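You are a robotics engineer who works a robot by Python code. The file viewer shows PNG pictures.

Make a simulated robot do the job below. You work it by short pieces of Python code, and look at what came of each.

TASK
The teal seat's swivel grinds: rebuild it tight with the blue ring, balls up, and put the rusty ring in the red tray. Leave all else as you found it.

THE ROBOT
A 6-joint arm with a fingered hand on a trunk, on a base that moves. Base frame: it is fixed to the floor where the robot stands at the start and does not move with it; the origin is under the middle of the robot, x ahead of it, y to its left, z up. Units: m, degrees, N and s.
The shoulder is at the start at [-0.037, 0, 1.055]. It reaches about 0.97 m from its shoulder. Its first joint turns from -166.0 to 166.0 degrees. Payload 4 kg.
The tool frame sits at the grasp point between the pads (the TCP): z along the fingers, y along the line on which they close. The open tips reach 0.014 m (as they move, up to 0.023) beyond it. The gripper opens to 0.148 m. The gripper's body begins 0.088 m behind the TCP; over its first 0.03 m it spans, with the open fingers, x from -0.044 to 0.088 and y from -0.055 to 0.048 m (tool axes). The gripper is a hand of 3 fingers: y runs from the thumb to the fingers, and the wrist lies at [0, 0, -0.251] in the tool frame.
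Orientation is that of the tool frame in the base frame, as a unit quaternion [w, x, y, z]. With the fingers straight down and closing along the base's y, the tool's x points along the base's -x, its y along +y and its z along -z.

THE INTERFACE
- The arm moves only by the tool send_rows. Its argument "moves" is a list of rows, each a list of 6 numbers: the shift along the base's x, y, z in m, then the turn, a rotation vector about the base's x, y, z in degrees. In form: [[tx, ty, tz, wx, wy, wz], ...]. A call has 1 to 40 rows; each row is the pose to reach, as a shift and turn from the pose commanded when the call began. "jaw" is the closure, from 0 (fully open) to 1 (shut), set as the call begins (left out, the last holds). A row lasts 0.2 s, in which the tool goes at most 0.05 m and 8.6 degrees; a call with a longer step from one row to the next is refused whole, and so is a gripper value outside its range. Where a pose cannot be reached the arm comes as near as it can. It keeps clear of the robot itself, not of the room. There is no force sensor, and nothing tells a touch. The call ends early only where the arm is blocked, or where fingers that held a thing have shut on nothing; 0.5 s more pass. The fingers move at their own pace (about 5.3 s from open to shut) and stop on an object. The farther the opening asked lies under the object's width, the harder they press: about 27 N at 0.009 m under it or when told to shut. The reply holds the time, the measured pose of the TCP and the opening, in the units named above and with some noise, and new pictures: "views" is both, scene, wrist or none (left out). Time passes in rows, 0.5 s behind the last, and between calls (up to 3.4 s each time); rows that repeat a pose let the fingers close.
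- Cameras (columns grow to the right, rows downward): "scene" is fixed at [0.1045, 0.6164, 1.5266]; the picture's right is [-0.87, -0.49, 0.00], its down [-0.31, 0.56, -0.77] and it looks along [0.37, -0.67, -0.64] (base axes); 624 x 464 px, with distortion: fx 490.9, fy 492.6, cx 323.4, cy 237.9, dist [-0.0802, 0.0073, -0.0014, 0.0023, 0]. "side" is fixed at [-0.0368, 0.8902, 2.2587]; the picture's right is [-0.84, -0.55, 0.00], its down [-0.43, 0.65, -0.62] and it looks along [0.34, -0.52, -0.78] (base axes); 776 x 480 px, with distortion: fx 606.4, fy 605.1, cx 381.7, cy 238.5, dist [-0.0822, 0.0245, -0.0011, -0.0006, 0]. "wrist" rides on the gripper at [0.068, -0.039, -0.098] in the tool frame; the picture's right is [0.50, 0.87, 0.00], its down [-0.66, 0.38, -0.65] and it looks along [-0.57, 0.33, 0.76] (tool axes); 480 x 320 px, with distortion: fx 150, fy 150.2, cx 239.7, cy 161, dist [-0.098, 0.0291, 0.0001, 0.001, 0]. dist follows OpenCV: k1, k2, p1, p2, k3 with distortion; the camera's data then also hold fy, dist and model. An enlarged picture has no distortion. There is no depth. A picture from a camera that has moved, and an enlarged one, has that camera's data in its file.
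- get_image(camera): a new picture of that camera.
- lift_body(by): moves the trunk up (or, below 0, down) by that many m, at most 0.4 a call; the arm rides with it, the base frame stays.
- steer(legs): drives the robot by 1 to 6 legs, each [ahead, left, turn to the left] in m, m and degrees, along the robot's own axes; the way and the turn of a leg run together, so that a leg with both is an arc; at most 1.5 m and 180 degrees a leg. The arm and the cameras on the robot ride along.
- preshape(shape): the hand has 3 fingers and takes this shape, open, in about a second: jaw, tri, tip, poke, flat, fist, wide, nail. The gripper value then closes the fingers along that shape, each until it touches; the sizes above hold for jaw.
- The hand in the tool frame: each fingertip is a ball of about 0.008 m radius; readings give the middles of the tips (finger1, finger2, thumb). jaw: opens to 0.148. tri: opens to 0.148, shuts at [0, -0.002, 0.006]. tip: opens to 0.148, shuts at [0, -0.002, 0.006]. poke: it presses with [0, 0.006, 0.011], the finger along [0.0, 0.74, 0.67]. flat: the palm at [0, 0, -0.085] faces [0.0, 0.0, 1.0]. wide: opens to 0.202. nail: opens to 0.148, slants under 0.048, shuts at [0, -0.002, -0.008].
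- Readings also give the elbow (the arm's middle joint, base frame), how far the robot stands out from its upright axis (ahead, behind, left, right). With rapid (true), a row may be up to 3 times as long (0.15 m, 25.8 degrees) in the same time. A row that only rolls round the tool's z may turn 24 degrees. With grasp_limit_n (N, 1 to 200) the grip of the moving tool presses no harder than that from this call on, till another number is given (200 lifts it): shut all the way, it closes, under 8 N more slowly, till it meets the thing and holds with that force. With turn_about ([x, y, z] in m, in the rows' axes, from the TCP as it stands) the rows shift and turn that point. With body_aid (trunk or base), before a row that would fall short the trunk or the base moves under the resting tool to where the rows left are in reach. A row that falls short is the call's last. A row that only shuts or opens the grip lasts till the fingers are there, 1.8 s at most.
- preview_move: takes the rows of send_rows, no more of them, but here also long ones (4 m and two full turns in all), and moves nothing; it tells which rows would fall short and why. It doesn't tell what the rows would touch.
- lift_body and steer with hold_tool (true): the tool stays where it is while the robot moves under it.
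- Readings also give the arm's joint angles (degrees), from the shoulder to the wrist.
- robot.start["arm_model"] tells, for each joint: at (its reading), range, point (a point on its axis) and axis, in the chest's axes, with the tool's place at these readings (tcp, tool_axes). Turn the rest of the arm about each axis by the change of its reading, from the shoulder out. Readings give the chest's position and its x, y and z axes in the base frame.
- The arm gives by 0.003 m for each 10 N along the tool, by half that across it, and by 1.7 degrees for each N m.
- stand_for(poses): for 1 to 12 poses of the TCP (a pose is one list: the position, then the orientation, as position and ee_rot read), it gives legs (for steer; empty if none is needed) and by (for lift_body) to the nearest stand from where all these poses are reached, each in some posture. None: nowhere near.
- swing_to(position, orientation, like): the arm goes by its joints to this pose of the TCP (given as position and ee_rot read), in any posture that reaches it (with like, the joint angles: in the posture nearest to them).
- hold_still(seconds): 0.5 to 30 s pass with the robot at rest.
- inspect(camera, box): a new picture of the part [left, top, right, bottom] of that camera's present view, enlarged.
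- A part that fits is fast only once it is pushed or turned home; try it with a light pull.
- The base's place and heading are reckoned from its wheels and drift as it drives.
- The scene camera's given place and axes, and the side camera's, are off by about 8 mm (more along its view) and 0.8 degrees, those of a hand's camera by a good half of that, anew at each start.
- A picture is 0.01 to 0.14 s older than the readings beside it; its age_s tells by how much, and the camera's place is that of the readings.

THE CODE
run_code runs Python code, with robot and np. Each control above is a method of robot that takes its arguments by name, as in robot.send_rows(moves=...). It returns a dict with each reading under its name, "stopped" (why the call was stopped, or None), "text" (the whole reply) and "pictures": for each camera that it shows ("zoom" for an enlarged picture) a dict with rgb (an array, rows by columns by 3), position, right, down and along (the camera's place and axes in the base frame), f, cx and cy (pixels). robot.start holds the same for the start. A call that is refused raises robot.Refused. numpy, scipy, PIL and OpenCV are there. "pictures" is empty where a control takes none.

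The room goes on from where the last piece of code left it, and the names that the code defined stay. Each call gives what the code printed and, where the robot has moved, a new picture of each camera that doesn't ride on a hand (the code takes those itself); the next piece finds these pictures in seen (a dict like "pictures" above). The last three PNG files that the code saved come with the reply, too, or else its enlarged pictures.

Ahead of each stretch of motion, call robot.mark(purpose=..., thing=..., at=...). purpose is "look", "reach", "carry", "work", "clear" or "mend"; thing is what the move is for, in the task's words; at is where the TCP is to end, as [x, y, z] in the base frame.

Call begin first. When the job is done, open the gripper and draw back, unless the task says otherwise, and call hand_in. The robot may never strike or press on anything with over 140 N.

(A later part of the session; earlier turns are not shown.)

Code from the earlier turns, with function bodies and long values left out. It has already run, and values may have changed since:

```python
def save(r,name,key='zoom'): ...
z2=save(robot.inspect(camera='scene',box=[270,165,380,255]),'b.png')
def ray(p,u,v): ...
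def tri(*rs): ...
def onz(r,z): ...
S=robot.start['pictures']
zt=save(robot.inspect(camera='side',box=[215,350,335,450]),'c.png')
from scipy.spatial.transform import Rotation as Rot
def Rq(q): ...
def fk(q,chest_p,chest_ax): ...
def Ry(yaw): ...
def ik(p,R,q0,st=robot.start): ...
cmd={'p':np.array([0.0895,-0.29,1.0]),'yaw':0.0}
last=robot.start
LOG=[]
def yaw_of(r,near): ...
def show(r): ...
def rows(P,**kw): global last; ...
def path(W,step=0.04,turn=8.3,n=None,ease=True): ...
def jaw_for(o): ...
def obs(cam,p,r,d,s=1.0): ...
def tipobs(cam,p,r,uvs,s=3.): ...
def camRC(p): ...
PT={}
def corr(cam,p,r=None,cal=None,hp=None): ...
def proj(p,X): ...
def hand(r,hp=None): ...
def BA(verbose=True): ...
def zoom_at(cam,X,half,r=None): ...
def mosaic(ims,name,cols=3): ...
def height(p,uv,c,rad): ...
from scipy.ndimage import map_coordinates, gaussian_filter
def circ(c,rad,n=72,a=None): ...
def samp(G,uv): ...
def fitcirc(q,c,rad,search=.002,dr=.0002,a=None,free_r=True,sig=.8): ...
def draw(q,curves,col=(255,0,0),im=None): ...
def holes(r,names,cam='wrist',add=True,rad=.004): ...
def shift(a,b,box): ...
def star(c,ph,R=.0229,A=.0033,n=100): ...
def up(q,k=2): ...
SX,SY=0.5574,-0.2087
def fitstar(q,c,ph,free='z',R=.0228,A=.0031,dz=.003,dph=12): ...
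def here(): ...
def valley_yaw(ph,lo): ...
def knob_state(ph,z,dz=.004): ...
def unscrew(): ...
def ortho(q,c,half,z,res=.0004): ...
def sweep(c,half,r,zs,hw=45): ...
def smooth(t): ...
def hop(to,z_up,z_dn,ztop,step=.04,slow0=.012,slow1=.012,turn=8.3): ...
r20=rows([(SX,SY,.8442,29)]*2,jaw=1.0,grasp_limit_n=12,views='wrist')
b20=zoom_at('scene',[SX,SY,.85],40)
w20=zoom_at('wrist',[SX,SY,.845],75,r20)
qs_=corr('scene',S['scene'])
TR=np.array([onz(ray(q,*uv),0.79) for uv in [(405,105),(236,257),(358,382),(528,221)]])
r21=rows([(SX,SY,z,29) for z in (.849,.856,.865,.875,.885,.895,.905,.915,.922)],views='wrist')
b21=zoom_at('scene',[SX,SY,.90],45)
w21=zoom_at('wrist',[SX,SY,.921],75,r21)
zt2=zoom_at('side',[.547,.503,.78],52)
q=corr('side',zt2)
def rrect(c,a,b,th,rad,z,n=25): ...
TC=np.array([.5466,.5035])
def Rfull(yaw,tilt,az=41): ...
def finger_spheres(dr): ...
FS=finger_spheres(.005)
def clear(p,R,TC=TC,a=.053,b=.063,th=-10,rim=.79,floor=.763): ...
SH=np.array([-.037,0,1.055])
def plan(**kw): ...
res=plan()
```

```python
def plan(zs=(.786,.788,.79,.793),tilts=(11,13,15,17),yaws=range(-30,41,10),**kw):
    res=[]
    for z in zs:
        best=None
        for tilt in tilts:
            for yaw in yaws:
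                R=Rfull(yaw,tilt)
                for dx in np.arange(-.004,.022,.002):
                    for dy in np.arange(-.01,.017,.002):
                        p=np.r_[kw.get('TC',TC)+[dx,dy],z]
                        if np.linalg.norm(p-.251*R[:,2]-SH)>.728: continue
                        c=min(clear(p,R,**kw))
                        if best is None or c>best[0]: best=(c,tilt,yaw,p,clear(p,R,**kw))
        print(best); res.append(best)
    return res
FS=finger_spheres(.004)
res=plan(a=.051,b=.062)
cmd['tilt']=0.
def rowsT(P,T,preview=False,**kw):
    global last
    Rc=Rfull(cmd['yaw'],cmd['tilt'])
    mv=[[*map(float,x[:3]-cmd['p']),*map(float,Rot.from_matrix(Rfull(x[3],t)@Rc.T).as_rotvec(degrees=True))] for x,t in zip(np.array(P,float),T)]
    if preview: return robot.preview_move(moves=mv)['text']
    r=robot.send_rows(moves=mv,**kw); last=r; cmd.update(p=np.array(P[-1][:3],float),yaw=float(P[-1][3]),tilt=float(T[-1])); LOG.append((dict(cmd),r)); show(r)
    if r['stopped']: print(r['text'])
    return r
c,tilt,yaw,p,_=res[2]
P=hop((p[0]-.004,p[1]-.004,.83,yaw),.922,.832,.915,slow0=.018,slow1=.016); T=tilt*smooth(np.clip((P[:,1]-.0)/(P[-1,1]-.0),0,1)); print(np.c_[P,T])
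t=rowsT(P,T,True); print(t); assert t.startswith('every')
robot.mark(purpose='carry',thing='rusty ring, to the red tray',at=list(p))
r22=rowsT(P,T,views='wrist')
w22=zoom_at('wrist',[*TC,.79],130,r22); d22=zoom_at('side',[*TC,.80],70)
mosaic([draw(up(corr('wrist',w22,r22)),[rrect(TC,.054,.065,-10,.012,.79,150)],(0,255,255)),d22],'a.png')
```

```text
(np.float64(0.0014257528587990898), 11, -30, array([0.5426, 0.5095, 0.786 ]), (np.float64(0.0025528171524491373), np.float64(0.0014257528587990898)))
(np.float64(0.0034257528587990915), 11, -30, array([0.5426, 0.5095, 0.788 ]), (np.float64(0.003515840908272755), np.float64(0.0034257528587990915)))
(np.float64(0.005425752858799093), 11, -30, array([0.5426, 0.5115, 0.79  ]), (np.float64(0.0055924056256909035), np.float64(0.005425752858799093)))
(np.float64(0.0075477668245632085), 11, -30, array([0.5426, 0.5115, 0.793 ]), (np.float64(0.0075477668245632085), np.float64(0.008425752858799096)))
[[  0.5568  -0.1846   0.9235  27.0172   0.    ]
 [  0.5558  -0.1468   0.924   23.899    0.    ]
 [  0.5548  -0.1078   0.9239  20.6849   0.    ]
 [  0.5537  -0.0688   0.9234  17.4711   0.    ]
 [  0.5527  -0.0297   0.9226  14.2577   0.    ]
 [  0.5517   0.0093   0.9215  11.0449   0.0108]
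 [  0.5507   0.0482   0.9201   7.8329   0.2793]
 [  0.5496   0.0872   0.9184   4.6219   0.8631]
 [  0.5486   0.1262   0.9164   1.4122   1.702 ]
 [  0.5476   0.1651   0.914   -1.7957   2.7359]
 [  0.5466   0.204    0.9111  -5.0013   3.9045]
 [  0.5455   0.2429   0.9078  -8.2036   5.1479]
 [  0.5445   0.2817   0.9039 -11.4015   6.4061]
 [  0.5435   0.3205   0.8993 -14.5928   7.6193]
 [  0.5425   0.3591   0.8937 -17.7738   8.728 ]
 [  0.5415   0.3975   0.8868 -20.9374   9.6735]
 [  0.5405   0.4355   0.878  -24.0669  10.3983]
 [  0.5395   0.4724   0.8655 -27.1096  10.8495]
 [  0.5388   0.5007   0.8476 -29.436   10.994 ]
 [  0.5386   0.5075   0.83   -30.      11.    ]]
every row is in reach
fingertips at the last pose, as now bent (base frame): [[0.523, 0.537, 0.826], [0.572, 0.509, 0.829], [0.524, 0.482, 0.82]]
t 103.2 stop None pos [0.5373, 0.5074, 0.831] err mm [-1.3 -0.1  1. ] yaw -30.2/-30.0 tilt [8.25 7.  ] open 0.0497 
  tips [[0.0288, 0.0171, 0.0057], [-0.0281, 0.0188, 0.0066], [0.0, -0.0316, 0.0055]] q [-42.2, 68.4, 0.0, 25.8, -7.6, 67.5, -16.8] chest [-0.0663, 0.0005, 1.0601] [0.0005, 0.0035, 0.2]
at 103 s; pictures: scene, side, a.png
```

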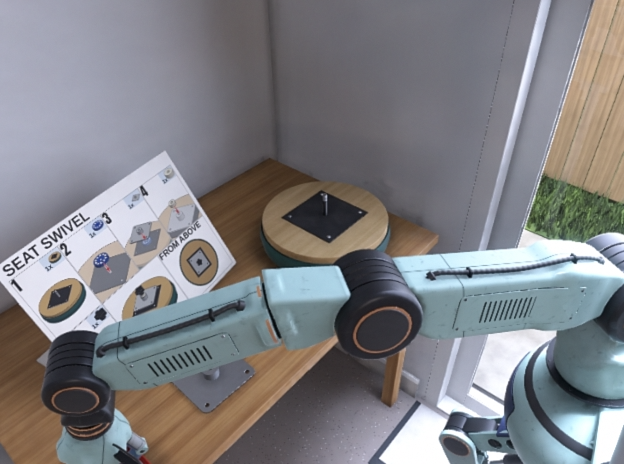

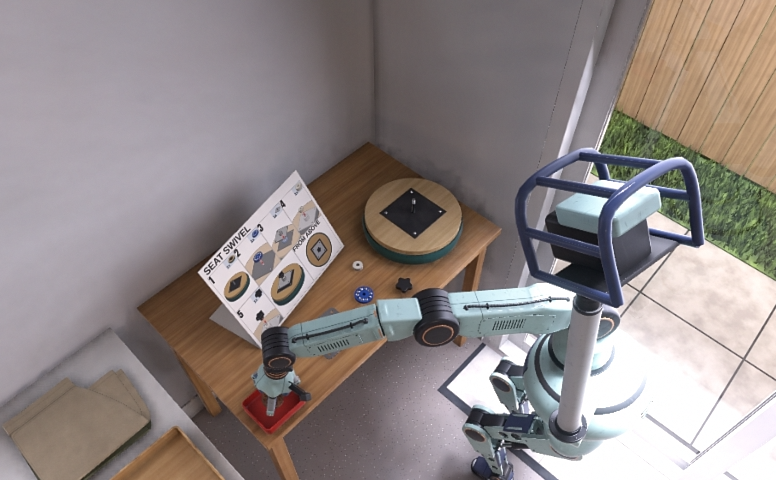

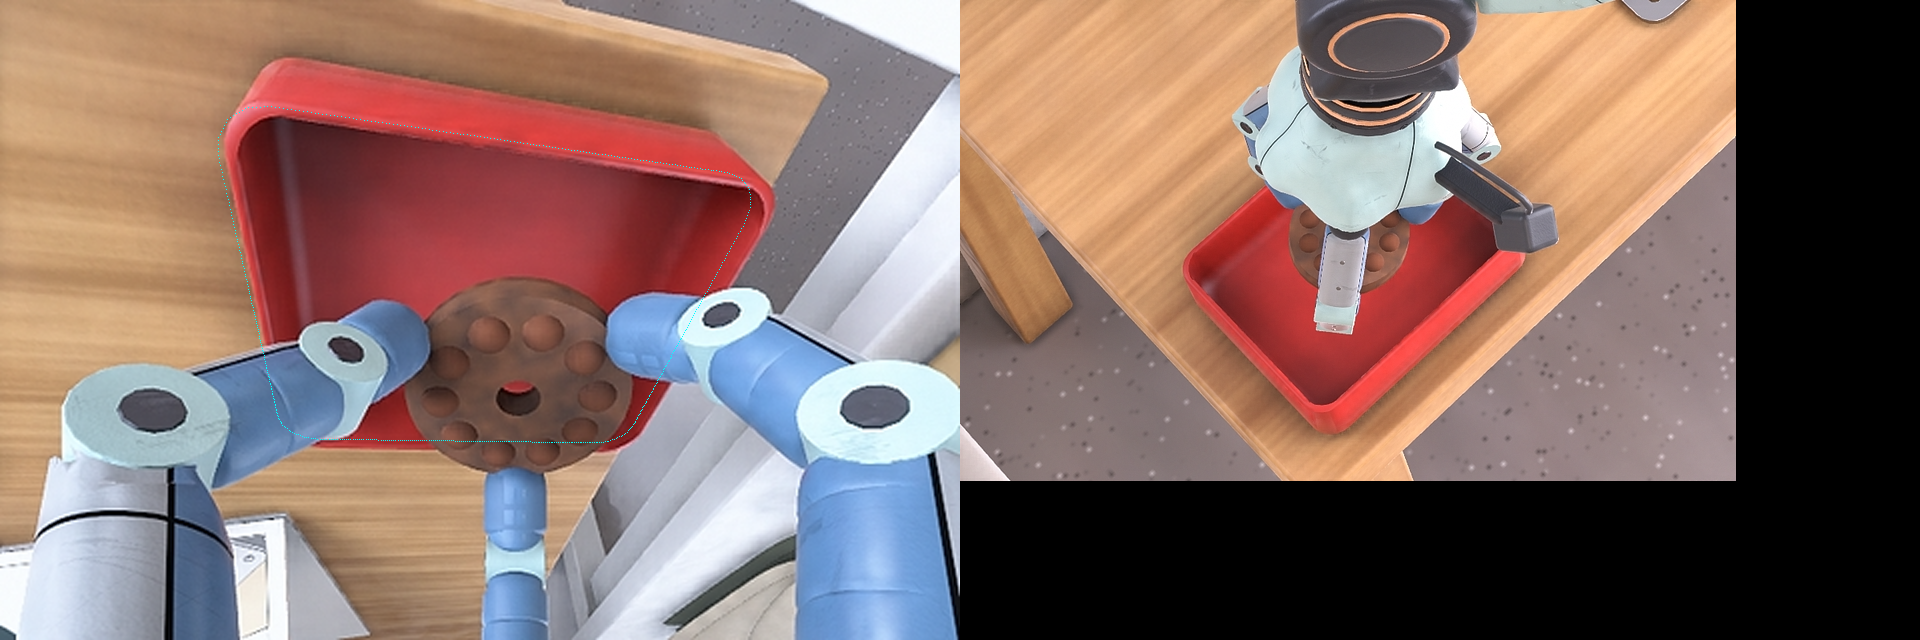

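```python
TC=np.array([.5462,.506])
mosaic([draw(up(corr('wrist',w22,r22)),[rrect(TC,.054,.065,-10,.012,.794,150)],(0,255,255))],'b.png')
res=plan(zs=(.79,),tilts=(11,),yaws=(-30,),TC=TC,a=.051,b=.062,rim=.794)
c,tilt,yaw,p,_=res[0]; assert c>.002
r23=rowsT([(p[0]-.001,p[1]-.001,.815,-30),(*p[:2],.80,-30),(*p,-30)],[11]*3,views='wrist')
w23=zoom_at('wrist',[*TC,.79],130,r23)
robot.mark(purpose='clear',thing='rusty ring in the red tray',at=[*p[:2],.83])
r24=rowsT([(*p,-30)],[11],jaw=jaw_for(.06),views='wrist')
w24=zoom_at('wrist',[*TC,.79],130,r24); d24=zoom_at('side',[*TC,.80],70)
mosaic([w23,w24,d24],'a.png')
```

```text
(np.float64(0.0031598738261814883), 11, -30, array([0.5422, 0.514 , 0.79  ]), (np.float64(0.0031598738261814883), np.float64(0.005425752858799093)))
t 104.3 stop None pos [0.54, 0.5114, 0.7904] err mm [-2.2 -2.6  0.4] yaw -30.2/-30.0 tilt [8.27 7.11] open 0.0494 
  tips [[0.0288, 0.0171, 0.0057], [-0.0281, 0.0188, 0.0066], [0.0, -0.0316, 0.0055]] q [-41.9, 80.7, 0.0, 7.6, -7.1, 73.2, -17.9] chest [-0.0666, 0.0004, 1.0653] [0.0005, 0.0035, 0.2]
t 105.7 stop None pos [0.5406, 0.511, 0.7905] err mm [-1.6 -3.   0.5] yaw -30.2/-30.0 tilt [8.27 7.11] open 0.0594 
  tips [[0.0319, 0.0189, 0.0055], [-0.032, 0.0202, 0.006], [0.0005, -0.0374, 0.0059]] q [-41.9, 80.6, 0.0, 7.6, -7.1, 73.2, -17.9] chest [-0.0665, 0.0003, 1.0652] [0.0005, 0.0035, 0.2]
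at 106 s; pictures: scene, side, b.png
```

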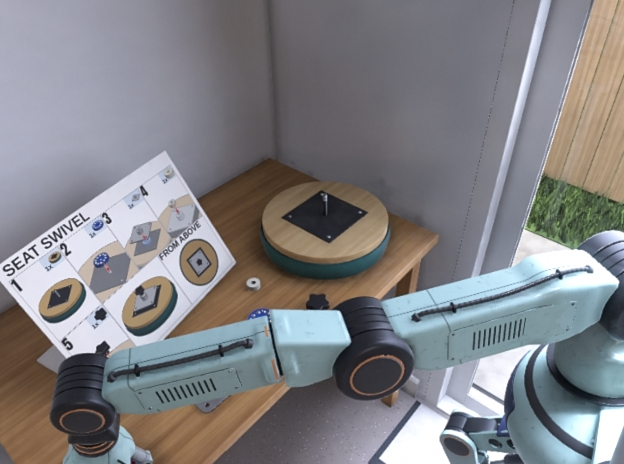

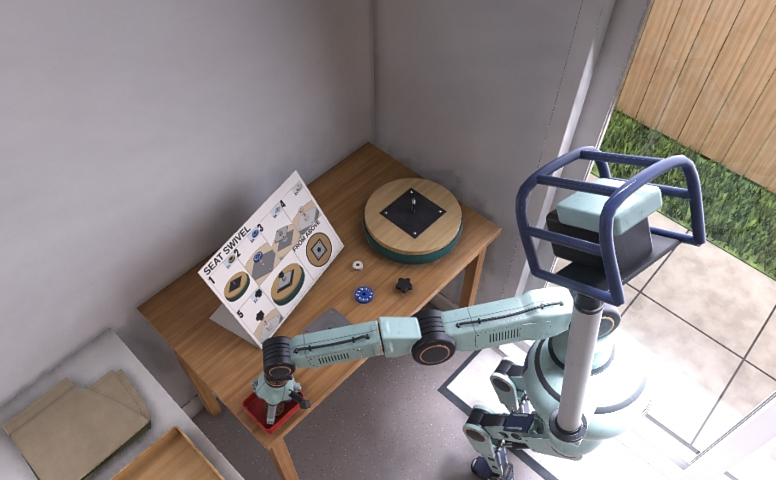

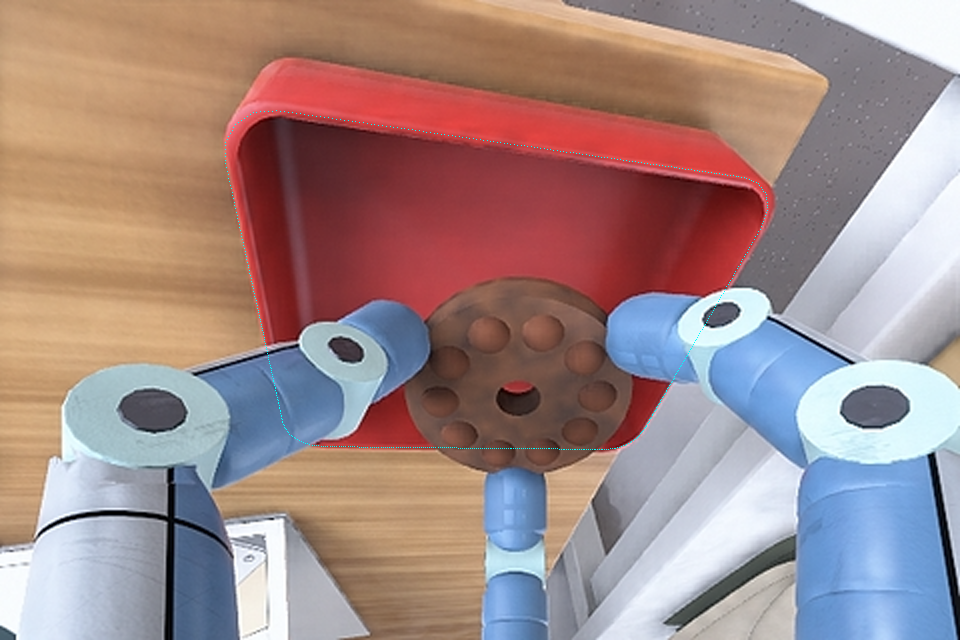

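```python
mosaic([w23,w24],'a.png'); print(r23['text'])
```

```text
clock: 104.3
position: [0.54, 0.5114, 0.7904]
ee_rot: [0.054, 0.257, 0.962, 0.079]
opening: 0.0494
shape: jaw
fingertips: [[0.0288, 0.0171, 0.0057], [-0.0281, 0.0188, 0.0066], [0.0, -0.0316, 0.0055]]
joint angles: [-41.9, 80.7, 0.0, 7.6, -7.1, 73.2, -17.9]
elbow: [0.2416, 0.2524, 1.0337]
joints allow a turn about the tool's z of: [0.0, 0.0]
trunk travel left (down, up): [-0.207, 0.11]
robot x, y, heading: [0.0005, 0.0035, 0.2]
stands out: [0.605, 0.306, 0.573, 0.26]
chest position: [-0.0666, 0.0004, 1.0653]
chest axes: [[0.9847, 0.0, -0.1745], [0.0, 1.0, -0.0001], [0.1745, 0.0001, 0.9847]]
at 106 s; pictures: a.png
```

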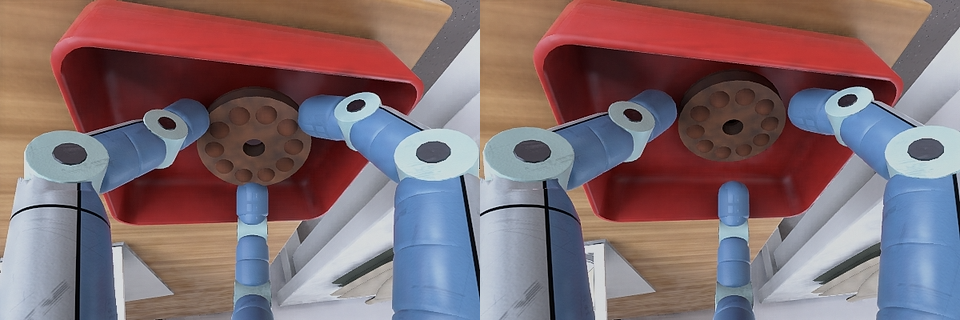

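```python
BR=PT['ring'][:2].copy()
robot.mark(purpose='reach',thing='blue ring',at=[*BR,.775])
P=hop((*BR,.808,29),.822,.812,.865,slow0=.015,slow1=.018); T=11*smooth(np.clip((P[:,1]-.13)/(.514-.13),0,1))
P[:,:2]-=np.clip((P[:,1:2]-.3)/.2,0,1)*.0035
print(np.c_[P,T]); t=rowsT(P,T,True); print(t); assert t.startswith('every')
r25=rowsT(P,T,views='wrist')
b25=zoom_at('scene',[*BR,.785],50); w25=zoom_at('wrist',[*BR,.769],60,r25)
for z in(.769,.770,.771): print(fitcirc(corr('scene',b25),[*BR,z],.028,search=.003),fitcirc(corr('wrist',w25,r25),[*BR,z],.028,search=.003))
mosaic([b25,w25],'a.png')
```

```text
[[  0.5387   0.5105   0.8046 -30.      11.    ]
 [  0.5387   0.5105   0.8191 -30.      11.    ]
 [  0.5387   0.5033   0.8347 -28.9874  10.9885]
 [  0.5389   0.475    0.8481 -24.9584  10.7304]
 [  0.5394   0.4378   0.8564 -19.6304   9.9395]
 [  0.54     0.4      0.8613 -14.2133   8.7305]
 [  0.5405   0.3619   0.864   -8.7659   7.237 ]
 [  0.541    0.3238   0.865   -3.3072   5.5964]
 [  0.5412   0.2854   0.8646   2.1532   3.9475]
 [  0.5411   0.2467   0.8626   7.6069   2.4288]
 [  0.5409   0.208    0.859   13.0427   1.1776]
 [  0.5408   0.1697   0.853   18.4372   0.3279]
 [  0.5406   0.1321   0.8432  23.718    0.001 ]
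 [  0.5405   0.1017   0.8267  28.0031   0.    ]
 [  0.5404   0.0946   0.808   29.       0.    ]]
would fall short: row 3, 4, 5, 6, 7, 8, 9, 10, 11, 12, 13, 14, 15 (row 3: joint 3 at its end (1 is at the shoulder); short by 0.009 m and 1.0 degrees; another posture of the arm reaches the last pose; with body_aid the robot looks for a place from which the rows are in reach)
fingertips at the last pose, as now bent (base frame): [[0.503, 0.096, 0.803], [0.559, 0.128, 0.803], [0.559, 0.061, 0.803]]
Traceback (most recent call last):
  File "code36", line 5, in <module>
    print(np.c_[P,T]); t=rowsT(P,T,True); print(t); assert t.startswith('every')
                                                           ~~~~~~~~~~~~^^^^^^^^^
AssertionError
at 106 s; pictures: scene, side
```

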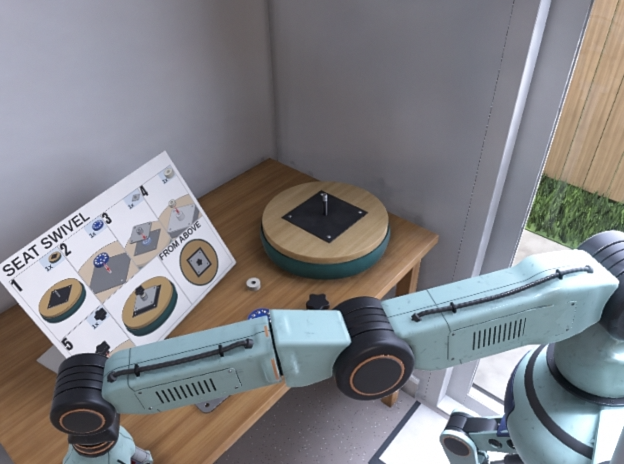

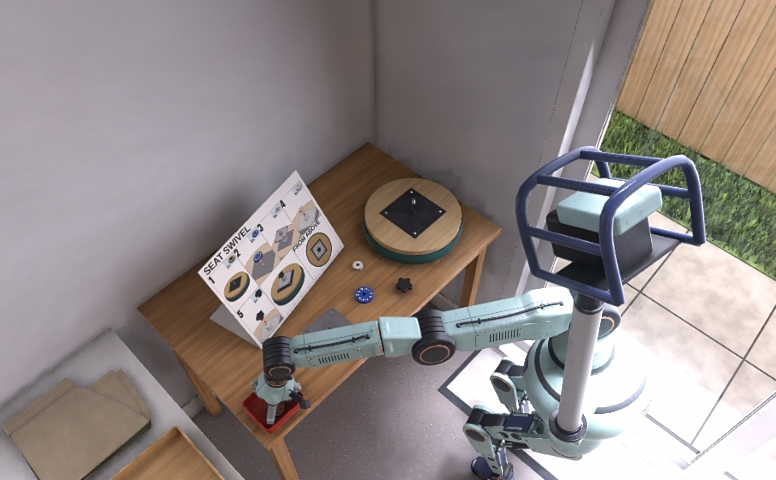

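```python
st=r24; q=np.array(st['joint angles'])
for j4 in range(2,30,2):
    qq=q.copy(); qq[3]=j4; p_,R_=fk(qq,st['chest position'],st['chest axes']); print(j4,round(np.linalg.norm(p_-.251*R_[:,2]-SH-[0,0,.005]),5),end='; ')
print()
for tgt,yaw,tilt in [((.532,.500,.85),-28,11),((.53,.49,.86),-26,11),((.535,.46,.88),-20,10),((.54,.3,.9),0,5)]:
    R=Rfull(yaw,tilt); q1,e=ik(np.array(tgt),R,[-41,62,0,35,-7,62,-20],st); print(tgt,q1,e)
    for t in (0,.1,.2,.3,.4,.5,.7,1):
        p_,R_=fk(q+(q1-q)*t,st['chest position'],st['chest axes']); print('   ',t,p_,np.round(clear(p_,R_,TC=TC,a=.051,b=.062,rim=.794),4))
```

```text
2 0.72134; 4 0.72235; 6 0.72313; 8 0.7237; 10 0.72404; 12 0.72417; 14 0.72407; 16 0.72376; 18 0.72322; 20 0.72247; 22 0.72149; 24 0.7203; 26 0.71888; 28 0.71725; 
(0.532, 0.5, 0.85) [-42.0948  63.0669   0.      34.3848  -7.4781  64.1737 -18.3745] 8.090410955619021e-07
    0 [0.5401 0.5123 0.7919] [0.0028 0.0073]
    0.1 [0.5408 0.5124 0.7977] [0.0064 0.0131]
    0.2 [0.5412 0.5122 0.8036] [0.0089 0.019 ]
    0.3 [0.5412 0.5116 0.8095] [0.0125 0.0249]
    0.4 [0.5409 0.5108 0.8154] [0.0167 0.0308]
    0.5 [0.5403 0.5097 0.8212] [0.0208 0.0367]
    0.7 [0.538  0.5067 0.8329] [0.0273 0.0483]
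    1 [0.532 0.5   0.85 ] [0.0387 0.0655]
(0.53, 0.49, 0.86) [-41.6849  59.5459   0.      39.8522  -7.4626  62.1912 -20.5416] 6.664757634666785e-10
    0 [0.5401 0.5123 0.7919] [0.0028 0.0073]
    0.1 [0.5413 0.5119 0.7988] [0.0064 0.0142]
    0.2 [0.542  0.5111 0.8057] [0.0095 0.0212]
    0.3 [0.5422 0.5099 0.8127] [0.014  0.0281]
    0.4 [0.542  0.5083 0.8196] [0.0187 0.0351]
    0.5 [0.5412 0.5062 0.8265] [0.0231 0.042 ]
    0.7 [0.5382 0.5009 0.8402] [0.0309 0.0557]
    1 [0.53 0.49 0.86] [0.0454 0.0756]
(0.535, 0.46, 0.88) [-39.7078  54.8589   0.      45.4479  -6.8097  62.0476 -28.614 ] 2.6577280176631746e-07
    0 [0.5401 0.5123 0.7919] [0.0028 0.0073]
    0.1 [0.5429 0.5096 0.8009] [0.0055 0.0164]
    0.2 [0.5449 0.5063 0.81  ] [0.0102 0.0256]
    0.3 [0.5462 0.5025 0.8191] [0.0155 0.0348]
    0.4 [0.5468 0.498  0.8281] [0.0204 0.044 ]
    0.5 [0.5467 0.493  0.8371] [0.0253 0.053 ]
    0.7 [0.5442 0.4813 0.8548] [0.04   0.0709]
    1 [0.535 0.46  0.88 ] [0.0655 0.0965]
(0.54, 0.3, 0.9) [-28.0215  39.7233   0.      69.4253  -4.2148  57.157  -60.4078] 2.025335454902688e-11
    0 [0.5401 0.5123 0.7919] [0.0028 0.0073]
    0.1 [0.5512 0.4964 0.8034] [-0.0001  0.0193]
    0.2 [0.5601 0.4788 0.815 ] [0.0008 0.0314]
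    0.3 [0.5666 0.4598 0.8266] [0.0126 0.0436]
    0.4 [0.5706 0.4395 0.8381] [0.0244 0.0554]
    0.5 [0.5721 0.418  0.8495] [0.036 0.067]
    0.7 [0.5672 0.3723 0.8712] [0.0582 0.0892]
    1 [0.54 0.3  0.9 ] [0.0876 0.1186]
at 106 s; pictures: none, as the robot has not moved
```

```python
tgt=np.array([.535,.47,.866]); R=Rfull(-22,10); q1,e=ik(tgt,R,[-41,62,0,35,-7,62,-20],st); x,y,z,w_=Rot.from_matrix(R).as_quat()
robot.mark(purpose='clear',thing='red tray',at=list(tgt))
r=robot.swing_to(position=list(map(float,tgt)),orientation=[float(w_),float(x),float(y),float(z)],like=list(map(float,q1))); last=r
cmd.update(p=tgt,yaw=-22.,tilt=10.); show(r)
assert r['stopped'] is None and np.linalg.norm(np.array(r['position'])-tgt)<.008
robot.mark(purpose='reach',thing='blue ring',at=[*BR,.775])
P=hop((*BR,.808,29),.866,.812,.865,slow0=.022,slow1=.018); T=10*smooth(np.clip((P[:,1]-.13)/(.47-.13),0,1))
t=rowsT(P,T,True); print(t); assert t.startswith('every')
r25=rowsT(P,T,jaw=jaw_for(.072),views='wrist')
b25=zoom_at('scene',[*BR,.785],50); w25=zoom_at('wrist',[*BR,.769],60,r25)
for z in(.769,.770,.771): print(fitcirc(corr('scene',b25),[*BR,z],.028,search=.003),fitcirc(corr('wrist',w25,r25),[*BR,z],.028,search=.003))
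mosaic([b25,w25],'a.png')
```

```text
t 107.2 stop None pos [0.5364, 0.4709, 0.8662] err mm [1.4 0.9 0.2] yaw -22.2/-22.0 tilt [7.57 6.68] open 0.0595 
  tips [[0.033, 0.0185, 0.0061], [-0.0336, 0.0183, 0.0066], [0.0005, -0.0374, 0.0059]] q [-40.3, 57.1, 0.0, 42.4, -6.9, 62.7, -26.3] chest [-0.0654, 0.0012, 1.0603] [0.0005, 0.0035, 0.2]
every row is in reach
fingertips at the last pose, as now bent (base frame): [[0.502, 0.095, 0.802], [0.56, 0.127, 0.802], [0.559, 0.061, 0.802]]
t 109.8 stop None pos [0.5366, 0.0953, 0.8088] err mm [-3.8  0.7  0.8] yaw 28.7/29.0 tilt [-0.17  0.19] open 0.0714 
  tips [[0.0373, 0.0217, 0.0063], [-0.0373, 0.0211, 0.0064], [0.0, -0.0442, 0.0061]] q [-9.6, 39.1, 0.0, 84.8, -2.2, 46.2, -107.8] chest [-0.0655, 0.0011, 1.0603] [0.0005, 0.0035, 0.2]
(array([0.5406, 0.0944, 0.769 ]), np.float64(0.027921460827154024), np.float64(6.160473857444256)) (array([0.5406, 0.0961, 0.769 ]), np.float64(0.028213858164501716), np.float64(6.442462790292498))
(array([0.5401, 0.0951, 0.77  ]), np.float64(0.02788630459115417), np.float64(6.1641701010079455)) (array([0.5403, 0.0956, 0.77  ]), np.float64(0.027999714736814372), np.float64(6.463985151225895))
(array([0.5395, 0.0958, 0.771 ]), np.float64(0.027848378099377367), np.float64(6.167858934509777)) (array([0.54  , 0.0951, 0.771 ]), np.float64(0.027787419733874066), np.float64(6.485581867739688))
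at 110 s; pictures: scene, side, a.png
```

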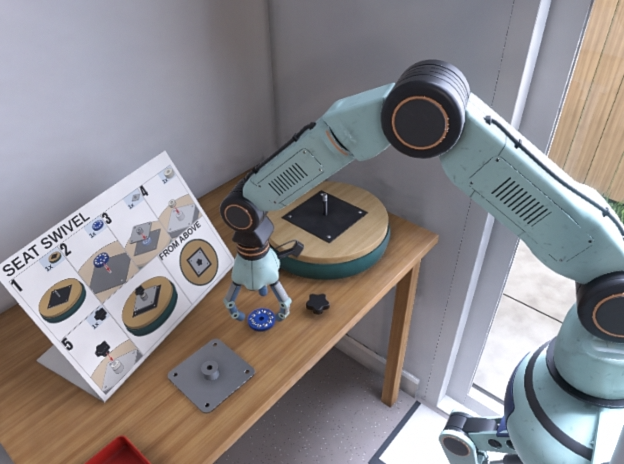

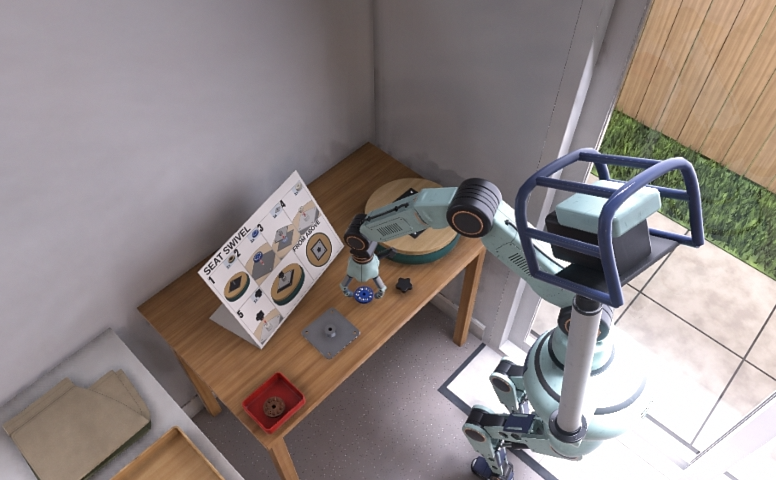

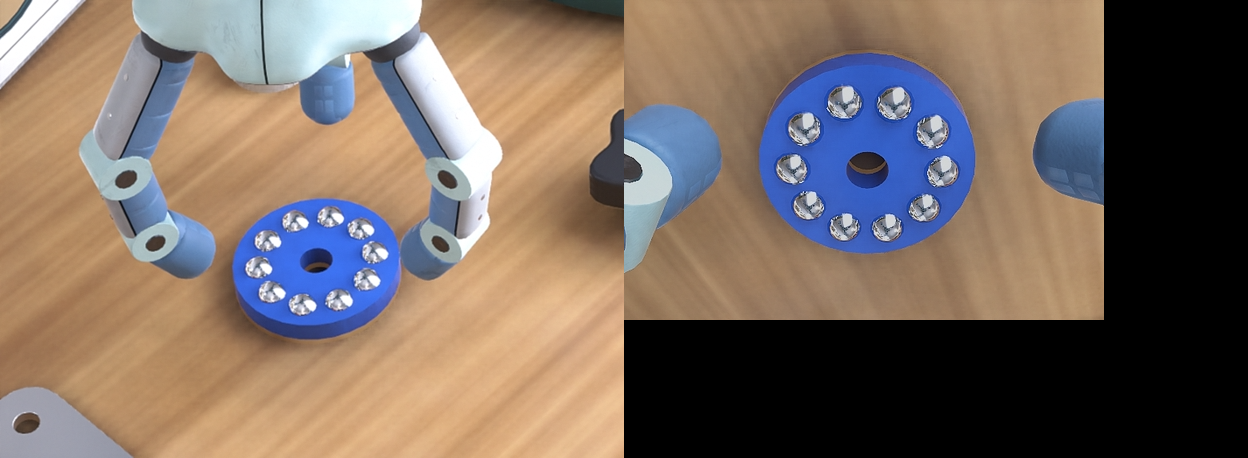

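```python
def rows(P,lean=(0,0),**kw):
    global last
    P=np.array(P,float); mv=[]
    for x in P:
        w=np.array([0,0,x[3]-cmd['yaw']])
        if lean!=(0,0): w=(Rot.from_rotvec([*lean,0],degrees=True)*Rot.from_rotvec(w,degrees=True)).as_rotvec(degrees=True)
        mv.append([*map(float,x[:3]-cmd['p']),*map(float,w)])
    r=robot.send_rows(moves=mv,**kw); last=r
    cmd['p']=P[-1,:3].copy(); cmd['yaw']=float(P[-1,3]); LOG.append((dict(cmd),r)); show(r)
    if r['stopped']: print(r['text'])
    return r
cmd.update(p=np.array([.537,.0951,.8084]),yaw=28.8); BR=np.array([.5401,.0953])
r26=rows([(*BR,.794,29),(*BR,.782,29),(*BR,.775,29)],lean=(-.16,-.2),views='wrist')
assert np.abs(np.array(r26['position'][:2])-BR).max()<.002
r27=rows([(*BR,.7742,29)]*2,jaw=1.0,grasp_limit_n=12,views='wrist')
b27=zoom_at('scene',[*BR,.775],45); w27=zoom_at('wrist',[*BR,.77],60,r27)
for z in(.769,.770,.771): print(fitcirc(corr('scene',b27),[*BR,z],.0055,search=.003),fitcirc(corr('wrist',w27,r27),[*BR,z],.0055,search=.003))
mosaic([b27,w27],'a.png')
```

```text
t 110.8 stop None pos [0.5419, 0.0952, 0.7751] err mm [ 1.8 -0.1  0.1] yaw 29.2/29.0 tilt [ 0.06 -0.22] open 0.0714 
  tips [[0.0373, 0.0217, 0.0063], [-0.0373, 0.0211, 0.0064], [0.0, -0.0442, 0.0061]] q [-9.5, 43.0, 0.0, 83.6, -2.8, 43.5, -107.8] chest [-0.0657, 0.0011, 1.0603] [0.0005, 0.0035, 0.2]
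t 112.3 stop None pos [0.5421, 0.0945, 0.7737] err mm [ 2.  -0.8 -0.5] yaw 29.2/29.0 tilt [-0.05 -0.25] open 0.0506 
  tips [[0.0313, 0.0174, 0.0048], [-0.03, 0.017, 0.005], [-0.0004, -0.0289, 0.006]] q [-9.5, 43.1, 0.0, 83.4, -2.8, 43.7, -107.8] chest [-0.0659, 0.0011, 1.0603] [0.0005, 0.0035, 0.2]
(array([0.5402, 0.0969, 0.769 ]), np.float64(0.005426885963635753), np.float64(7.709804008046354)) (array([0.5399, 0.0968, 0.769 ]), np.float64(0.005489989252452224), np.float64(8.552489944819046))
(array([0.5396, 0.0975, 0.77  ]), np.float64(0.005419092131100561), np.float64(7.714374416648828)) (array([0.5396, 0.0961, 0.77  ]), np.float64(0.005435355693147736), np.float64(8.586101230851249))
(array([0.5391, 0.0982, 0.771 ]), np.float64(0.005413141627598015), np.float64(7.718882131646079)) (array([0.5392, 0.0954, 0.771 ]), np.float64(0.0053799701767002946), np.float64(8.619934007351336))
at 112 s; pictures: scene, side, a.png
```

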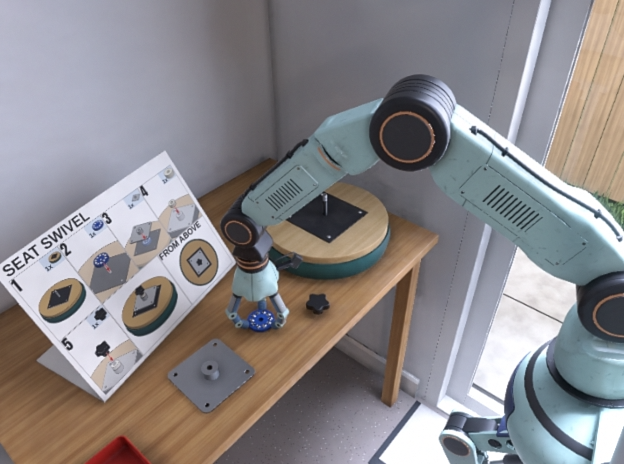

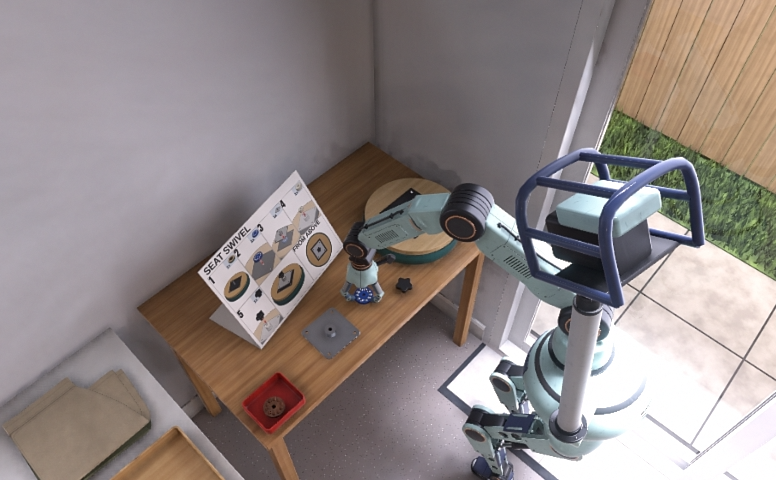

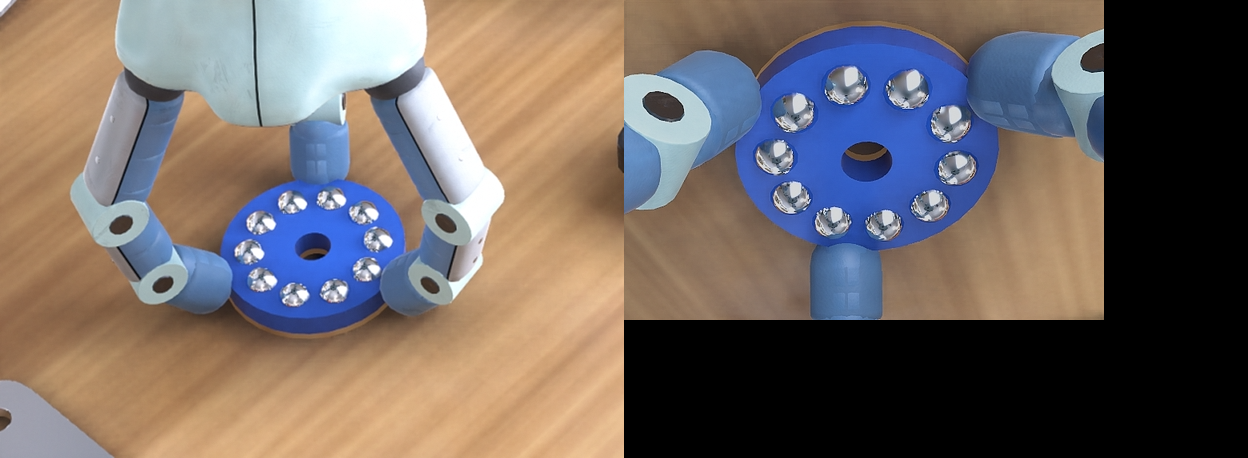

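```python
robot.mark(purpose='carry',thing='blue ring, onto the stud',at=[SX,SY,.845])
P=hop((SX+.0006,SY-.0018,.911,29),.79,.918,.925,slow0=.009,slow1=.008); print(P)
assert all(p[2]>.87 for p in P if np.hypot(p[0]-SX,p[1]-SY)<.225)
r28=rows(P,views='wrist')
ST=PT['stud'].copy()
def square(dx=(0,0),grow=0,n=30):
    K=[PT['base'+k] for k in 'LBRF']; c=np.mean(K,0); t=np.linspace(.03,.97,n)[:,None]
    X=np.vstack([K[i]*(1-t)+K[(i+1)%4]*t for i in range(4)]); return c+(X-c)*(1+grow/.0745)+np.r_[dx,0]
def fitsquare(q):
    G=gaussian_filter(q['rgb'].astype(float),(.7,.7,0)); H,W=G.shape[:2]
    uv=proj(q,square(grow=.004)); o=samp(G,uv); i=samp(G,proj(q,square(grow=-.004)))
    ok=(uv[:,0]>2)&(uv[:,0]<W-3)&(uv[:,1]>2)&(uv[:,1]<H-3)&(o[:,0]-o[:,2]>25)&(i.max(1)<115)&(np.abs(i[:,0]-i[:,2])<25)
    gs=np.arange(-.004,.0041,.0001); V=np.array([samp(G,proj(q,square(grow=g)))[:,0] for g in gs]); D=gaussian_filter(np.gradient(V,axis=0),(2,0)); e=gs[D.argmax(0)]
    return [ (round(float(np.median(e[k*30:k*30+30][ok[k*30:k*30+30]]))*1e3,2) if ok[k*30:k*30+30].sum()>2 else None) for k in range(4)]
def locate(r,c,rad,hw=60,a=None):
    ps={'scene':zoom_at('scene',c,45),'side':zoom_at('side',c,45),'wrist':zoom_at('wrist',c,hw,r)}; rs={}; ims=[]
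    for k,p in ps.items():
        q=corr(k,p,r); cc,rr,s=fitcirc(q,c,rad,search=.0035,a=a); rs[k]=(q['position'],(cc-q['position'])/np.linalg.norm(cc-q['position'])); print(k,'off mm',np.round((cc-ST)[:2]*1e3,2),'r %.2f'%(rr*1e3),'score %.1f'%s); ims.append(draw(q,[circ(cc,rr,30)]))
    X,e=tri(rs['scene'],rs['wrist']); print('scene+wrist',X,'off mm',np.round((X-ST)[:2]*1e3,2),np.round(np.array(e)*1e3,2),'in hand',np.round((X-r['position'])*1e3,2))
    print('base edges by wrist (LB,BR,RF,FL)',fitsquare(corr('wrist',zoom_at('wrist',[SX,SY,.83],110,r),r)),'scene',fitsquare(corr('scene',zoom_at('scene',[SX,SY,.83],52))))
    mosaic([ims[0],ims[2],ims[1][:,76:700]],'a.png'); return X
print('ref',fitsquare(corr('wrist',r21['pictures']['wrist'],r21)),fitsquare(corr('wrist',w21,r21)),fitsquare(corr('scene',z2)))
X=locate(r28,np.array([SX,SY,r28['position'][2]-.0047]),.0055)
```

```text
[[ 0.5401  0.0953  0.783  29.    ]
 [ 0.5401  0.0953  0.792  29.    ]
 [ 0.5402  0.0942  0.8061 29.    ]
 [ 0.5405  0.0877  0.8306 29.    ]
 [ 0.5417  0.0675  0.8629 29.    ]
 [ 0.5435  0.0378  0.8881 29.    ]
 [ 0.5455  0.0034  0.9063 29.    ]
 [ 0.5476 -0.0335  0.9191 29.    ]
 [ 0.5499 -0.0715  0.9277 29.    ]
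 [ 0.5521 -0.1102  0.9325 29.    ]
 [ 0.5544 -0.1492  0.9338 29.    ]
 [ 0.5564 -0.1833  0.931  29.    ]
 [ 0.5575 -0.2024  0.9259 29.    ]
 [ 0.558  -0.2104  0.9188 29.    ]
 [ 0.558  -0.2105  0.911  29.    ]]
t 115.6 stop None pos [0.5621, -0.2119, 0.9104] err mm [ 4.1 -1.4 -0.6] yaw 29.2/29.0 tilt [ 0.14 -0.08] open 0.0505 
  tips [[0.0316, 0.017, 0.0051], [-0.0293, 0.0169, 0.0049], [-0.0004, -0.0289, 0.006]] q [20.3, 38.9, 0.0, 67.1, 3.8, 64.3, -140.8] chest [-0.0654, 0.0011, 1.0603] [0.0005, 0.0035, 0.2]
ref [2.2, 1.2, -0.1, -0.3] [2.1, None, 0.6, 2.1] [1.3, 1.0, 1.2, 1.2]
scene off mm [ 2.01 -1.43] r 5.43 score 5.0
side off mm [ 2.14 -1.44] r 5.42 score 5.4
wrist off mm [ 1.73 -0.83] r 5.43 score 6.5
scene+wrist [ 0.559  -0.2095  0.906 ] off mm [ 1.7  -1.01] [0.08 0.08] in hand [-3.08  2.43 -4.4 ]
base edges by wrist (LB,BR,RF,FL) [-0.3, -0.3, -0.2, -0.6] scene [1.3, 1.1, 1.2, 1.35]
at 116 s; pictures: scene, side, a.png
```

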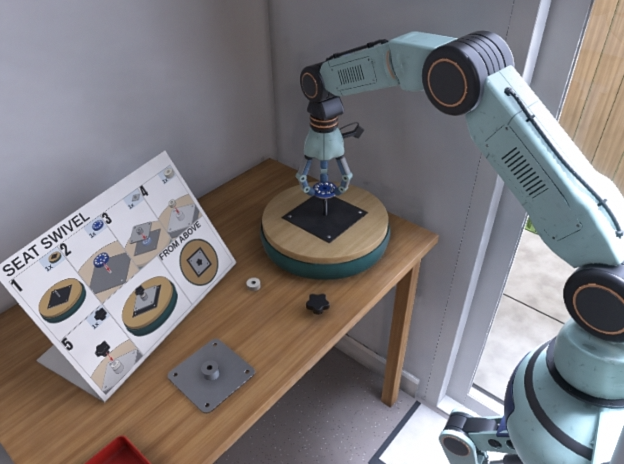

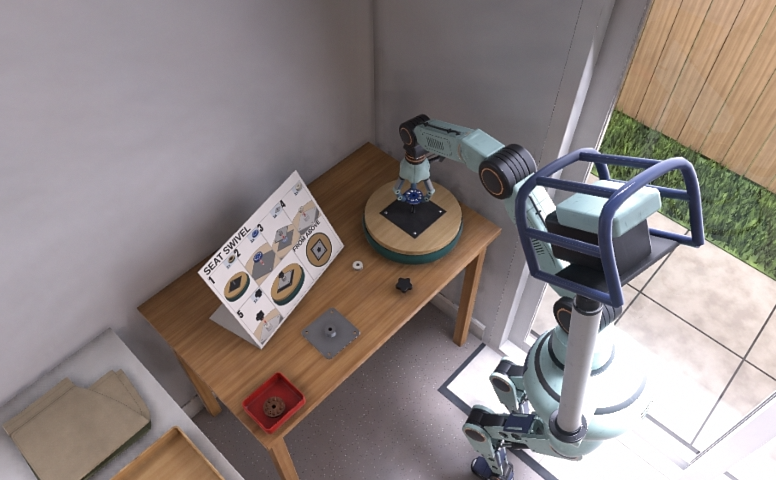

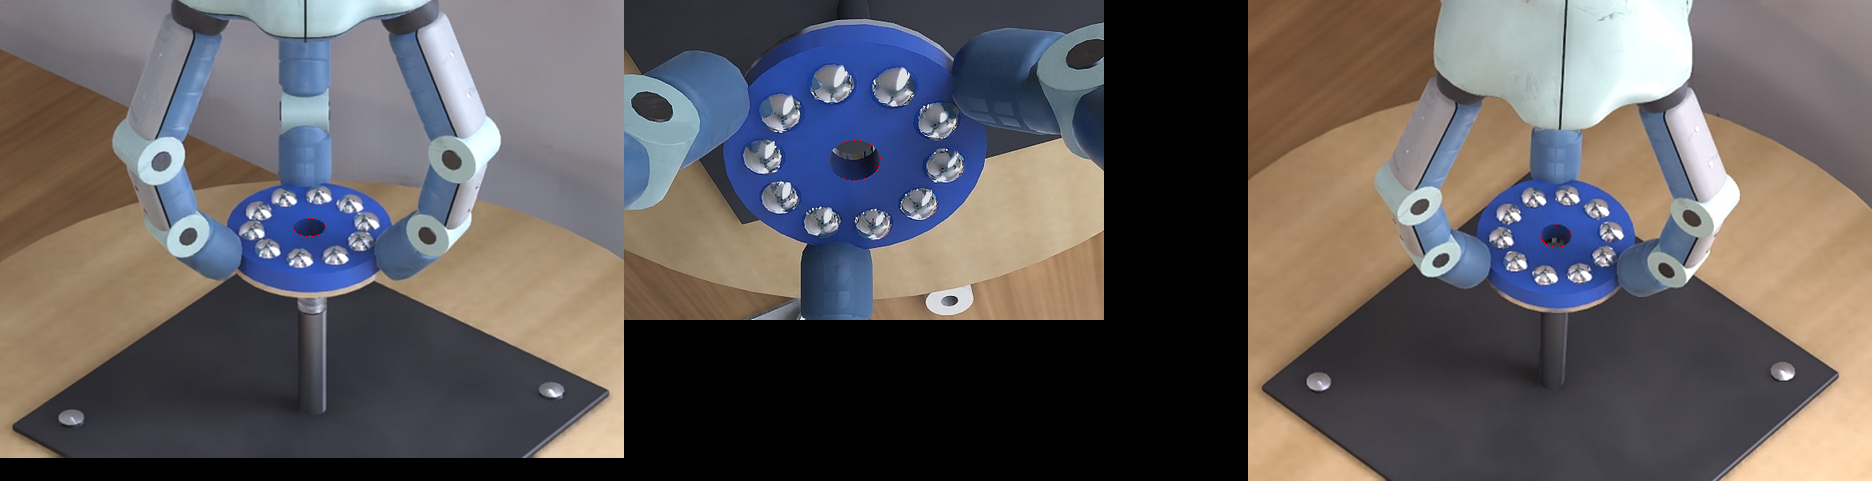

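```python
print(r28['pictures']['wrist']['position'],robot.get_image(camera='wrist')['pictures']['wrist']['position'])
cmd['p']=cmd['p']+np.array([.0034,-.0005,-.0004])
p=cmd['p']+np.r_[ST[:2]-X[:2],-.003]
r29=rows([(*p,29)],views='wrist')
X=locate(r29,np.array([SX,SY,r29['position'][2]-.0045]),.0055)
```

```text
[ 0.5215 -0.2787  1.0076] [ 0.5215 -0.2787  1.0076]
t 116.1 stop None pos [0.5607, -0.2092, 0.9077] err mm [1.  0.8 0.1] yaw 29.2/29.0 tilt [ 0.17 -0.19] open 0.0505 
  tips [[0.0316, 0.017, 0.0051], [-0.0293, 0.0169, 0.0049], [-0.0004, -0.0289, 0.006]] q [20.2, 38.7, 0.0, 68.1, 3.7, 63.5, -140.8] chest [-0.0655, 0.0011, 1.0603] [0.0005, 0.0035, 0.2]
scene off mm [-1.15  1.94] r 5.39 score 5.3
side off mm [-0.35  1.06] r 5.44 score 5.6
wrist off mm [-0.51 -1.31] r 5.43 score 6.7
scene+wrist [ 0.5574 -0.2086  0.9016] off mm [ 0.05 -0.17] [0.03 0.03] in hand [-3.34  0.56 -6.11]
base edges by wrist (LB,BR,RF,FL) [1.0, 1.9, 0.2, -1.4] scene [1.3, 1.1, 1.2, 1.35]
at 116 s; pictures: scene, side, a.png
```

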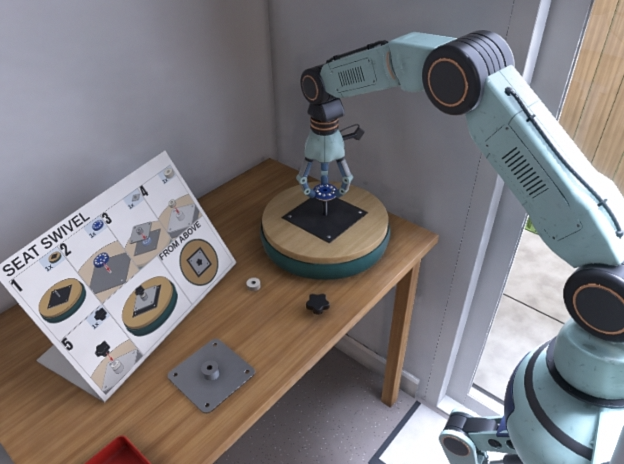

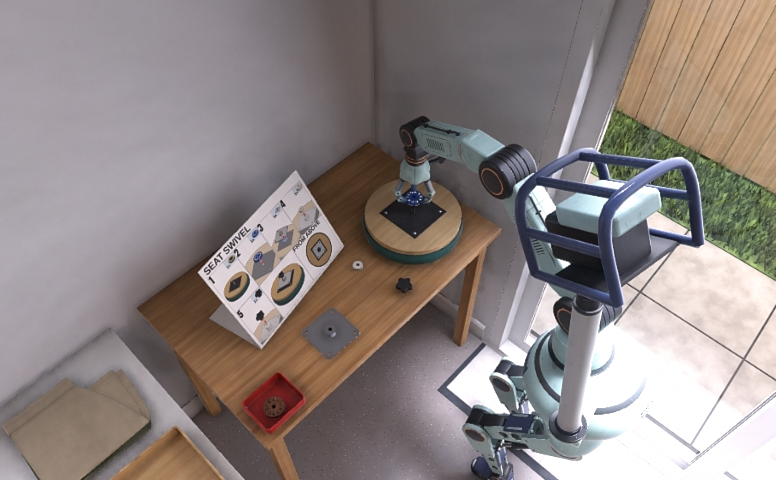

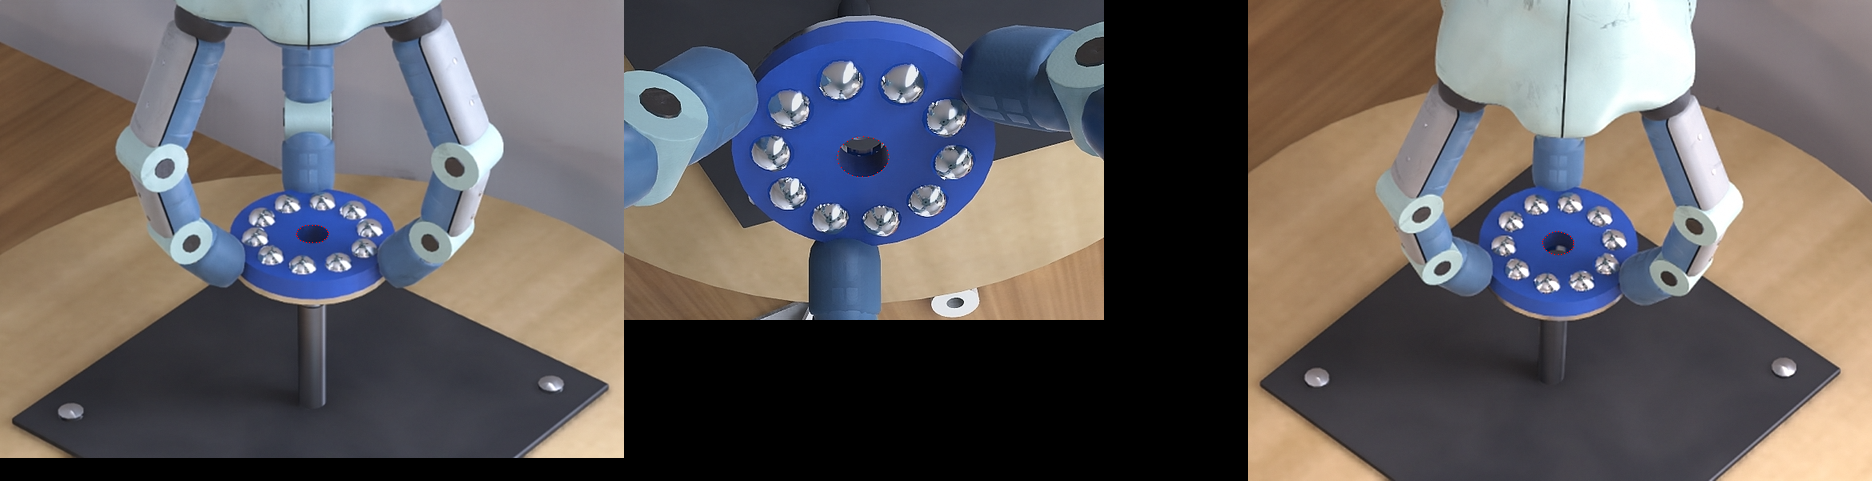

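```python
p=cmd['p'].copy()
r30=rows([(*p[:2],p[2]-d,29) for d in (.003,.006,.009)],views='wrist')
X=locate(r30,np.array([SX,SY,r30['position'][2]-.005]),.0055)
```

```text
t 117.0 stop None pos [0.5594, -0.2099, 0.8987] err mm [-0.3  0.1  0.1] yaw 29.2/29.0 tilt [ 0.17 -0.19] open 0.0505 
  tips [[0.0316, 0.017, 0.0051], [-0.0293, 0.0169, 0.0049], [-0.0004, -0.0289, 0.006]] q [20.1, 39.3, 0.0, 68.4, 3.8, 62.5, -140.8] chest [-0.0654, 0.001, 1.0603] [0.0005, 0.0035, 0.2]
scene off mm [-0.46  1.68] r 5.41 score 5.0
side off mm [-0.16  1.58] r 5.51 score 5.6
wrist off mm [ 0.14 -1.4 ] r 5.40 score 7.5
scene+wrist [ 0.558  -0.2088  0.8922] off mm [ 0.67 -0.31] [0.03 0.03] in hand [-1.42  1.12 -6.54]
base edges by wrist (LB,BR,RF,FL) [0.8, 1.4, -0.3, -1.45] scene [1.3, 1.1, 1.2, 1.35]
at 117 s; pictures: scene, side, a.png
```

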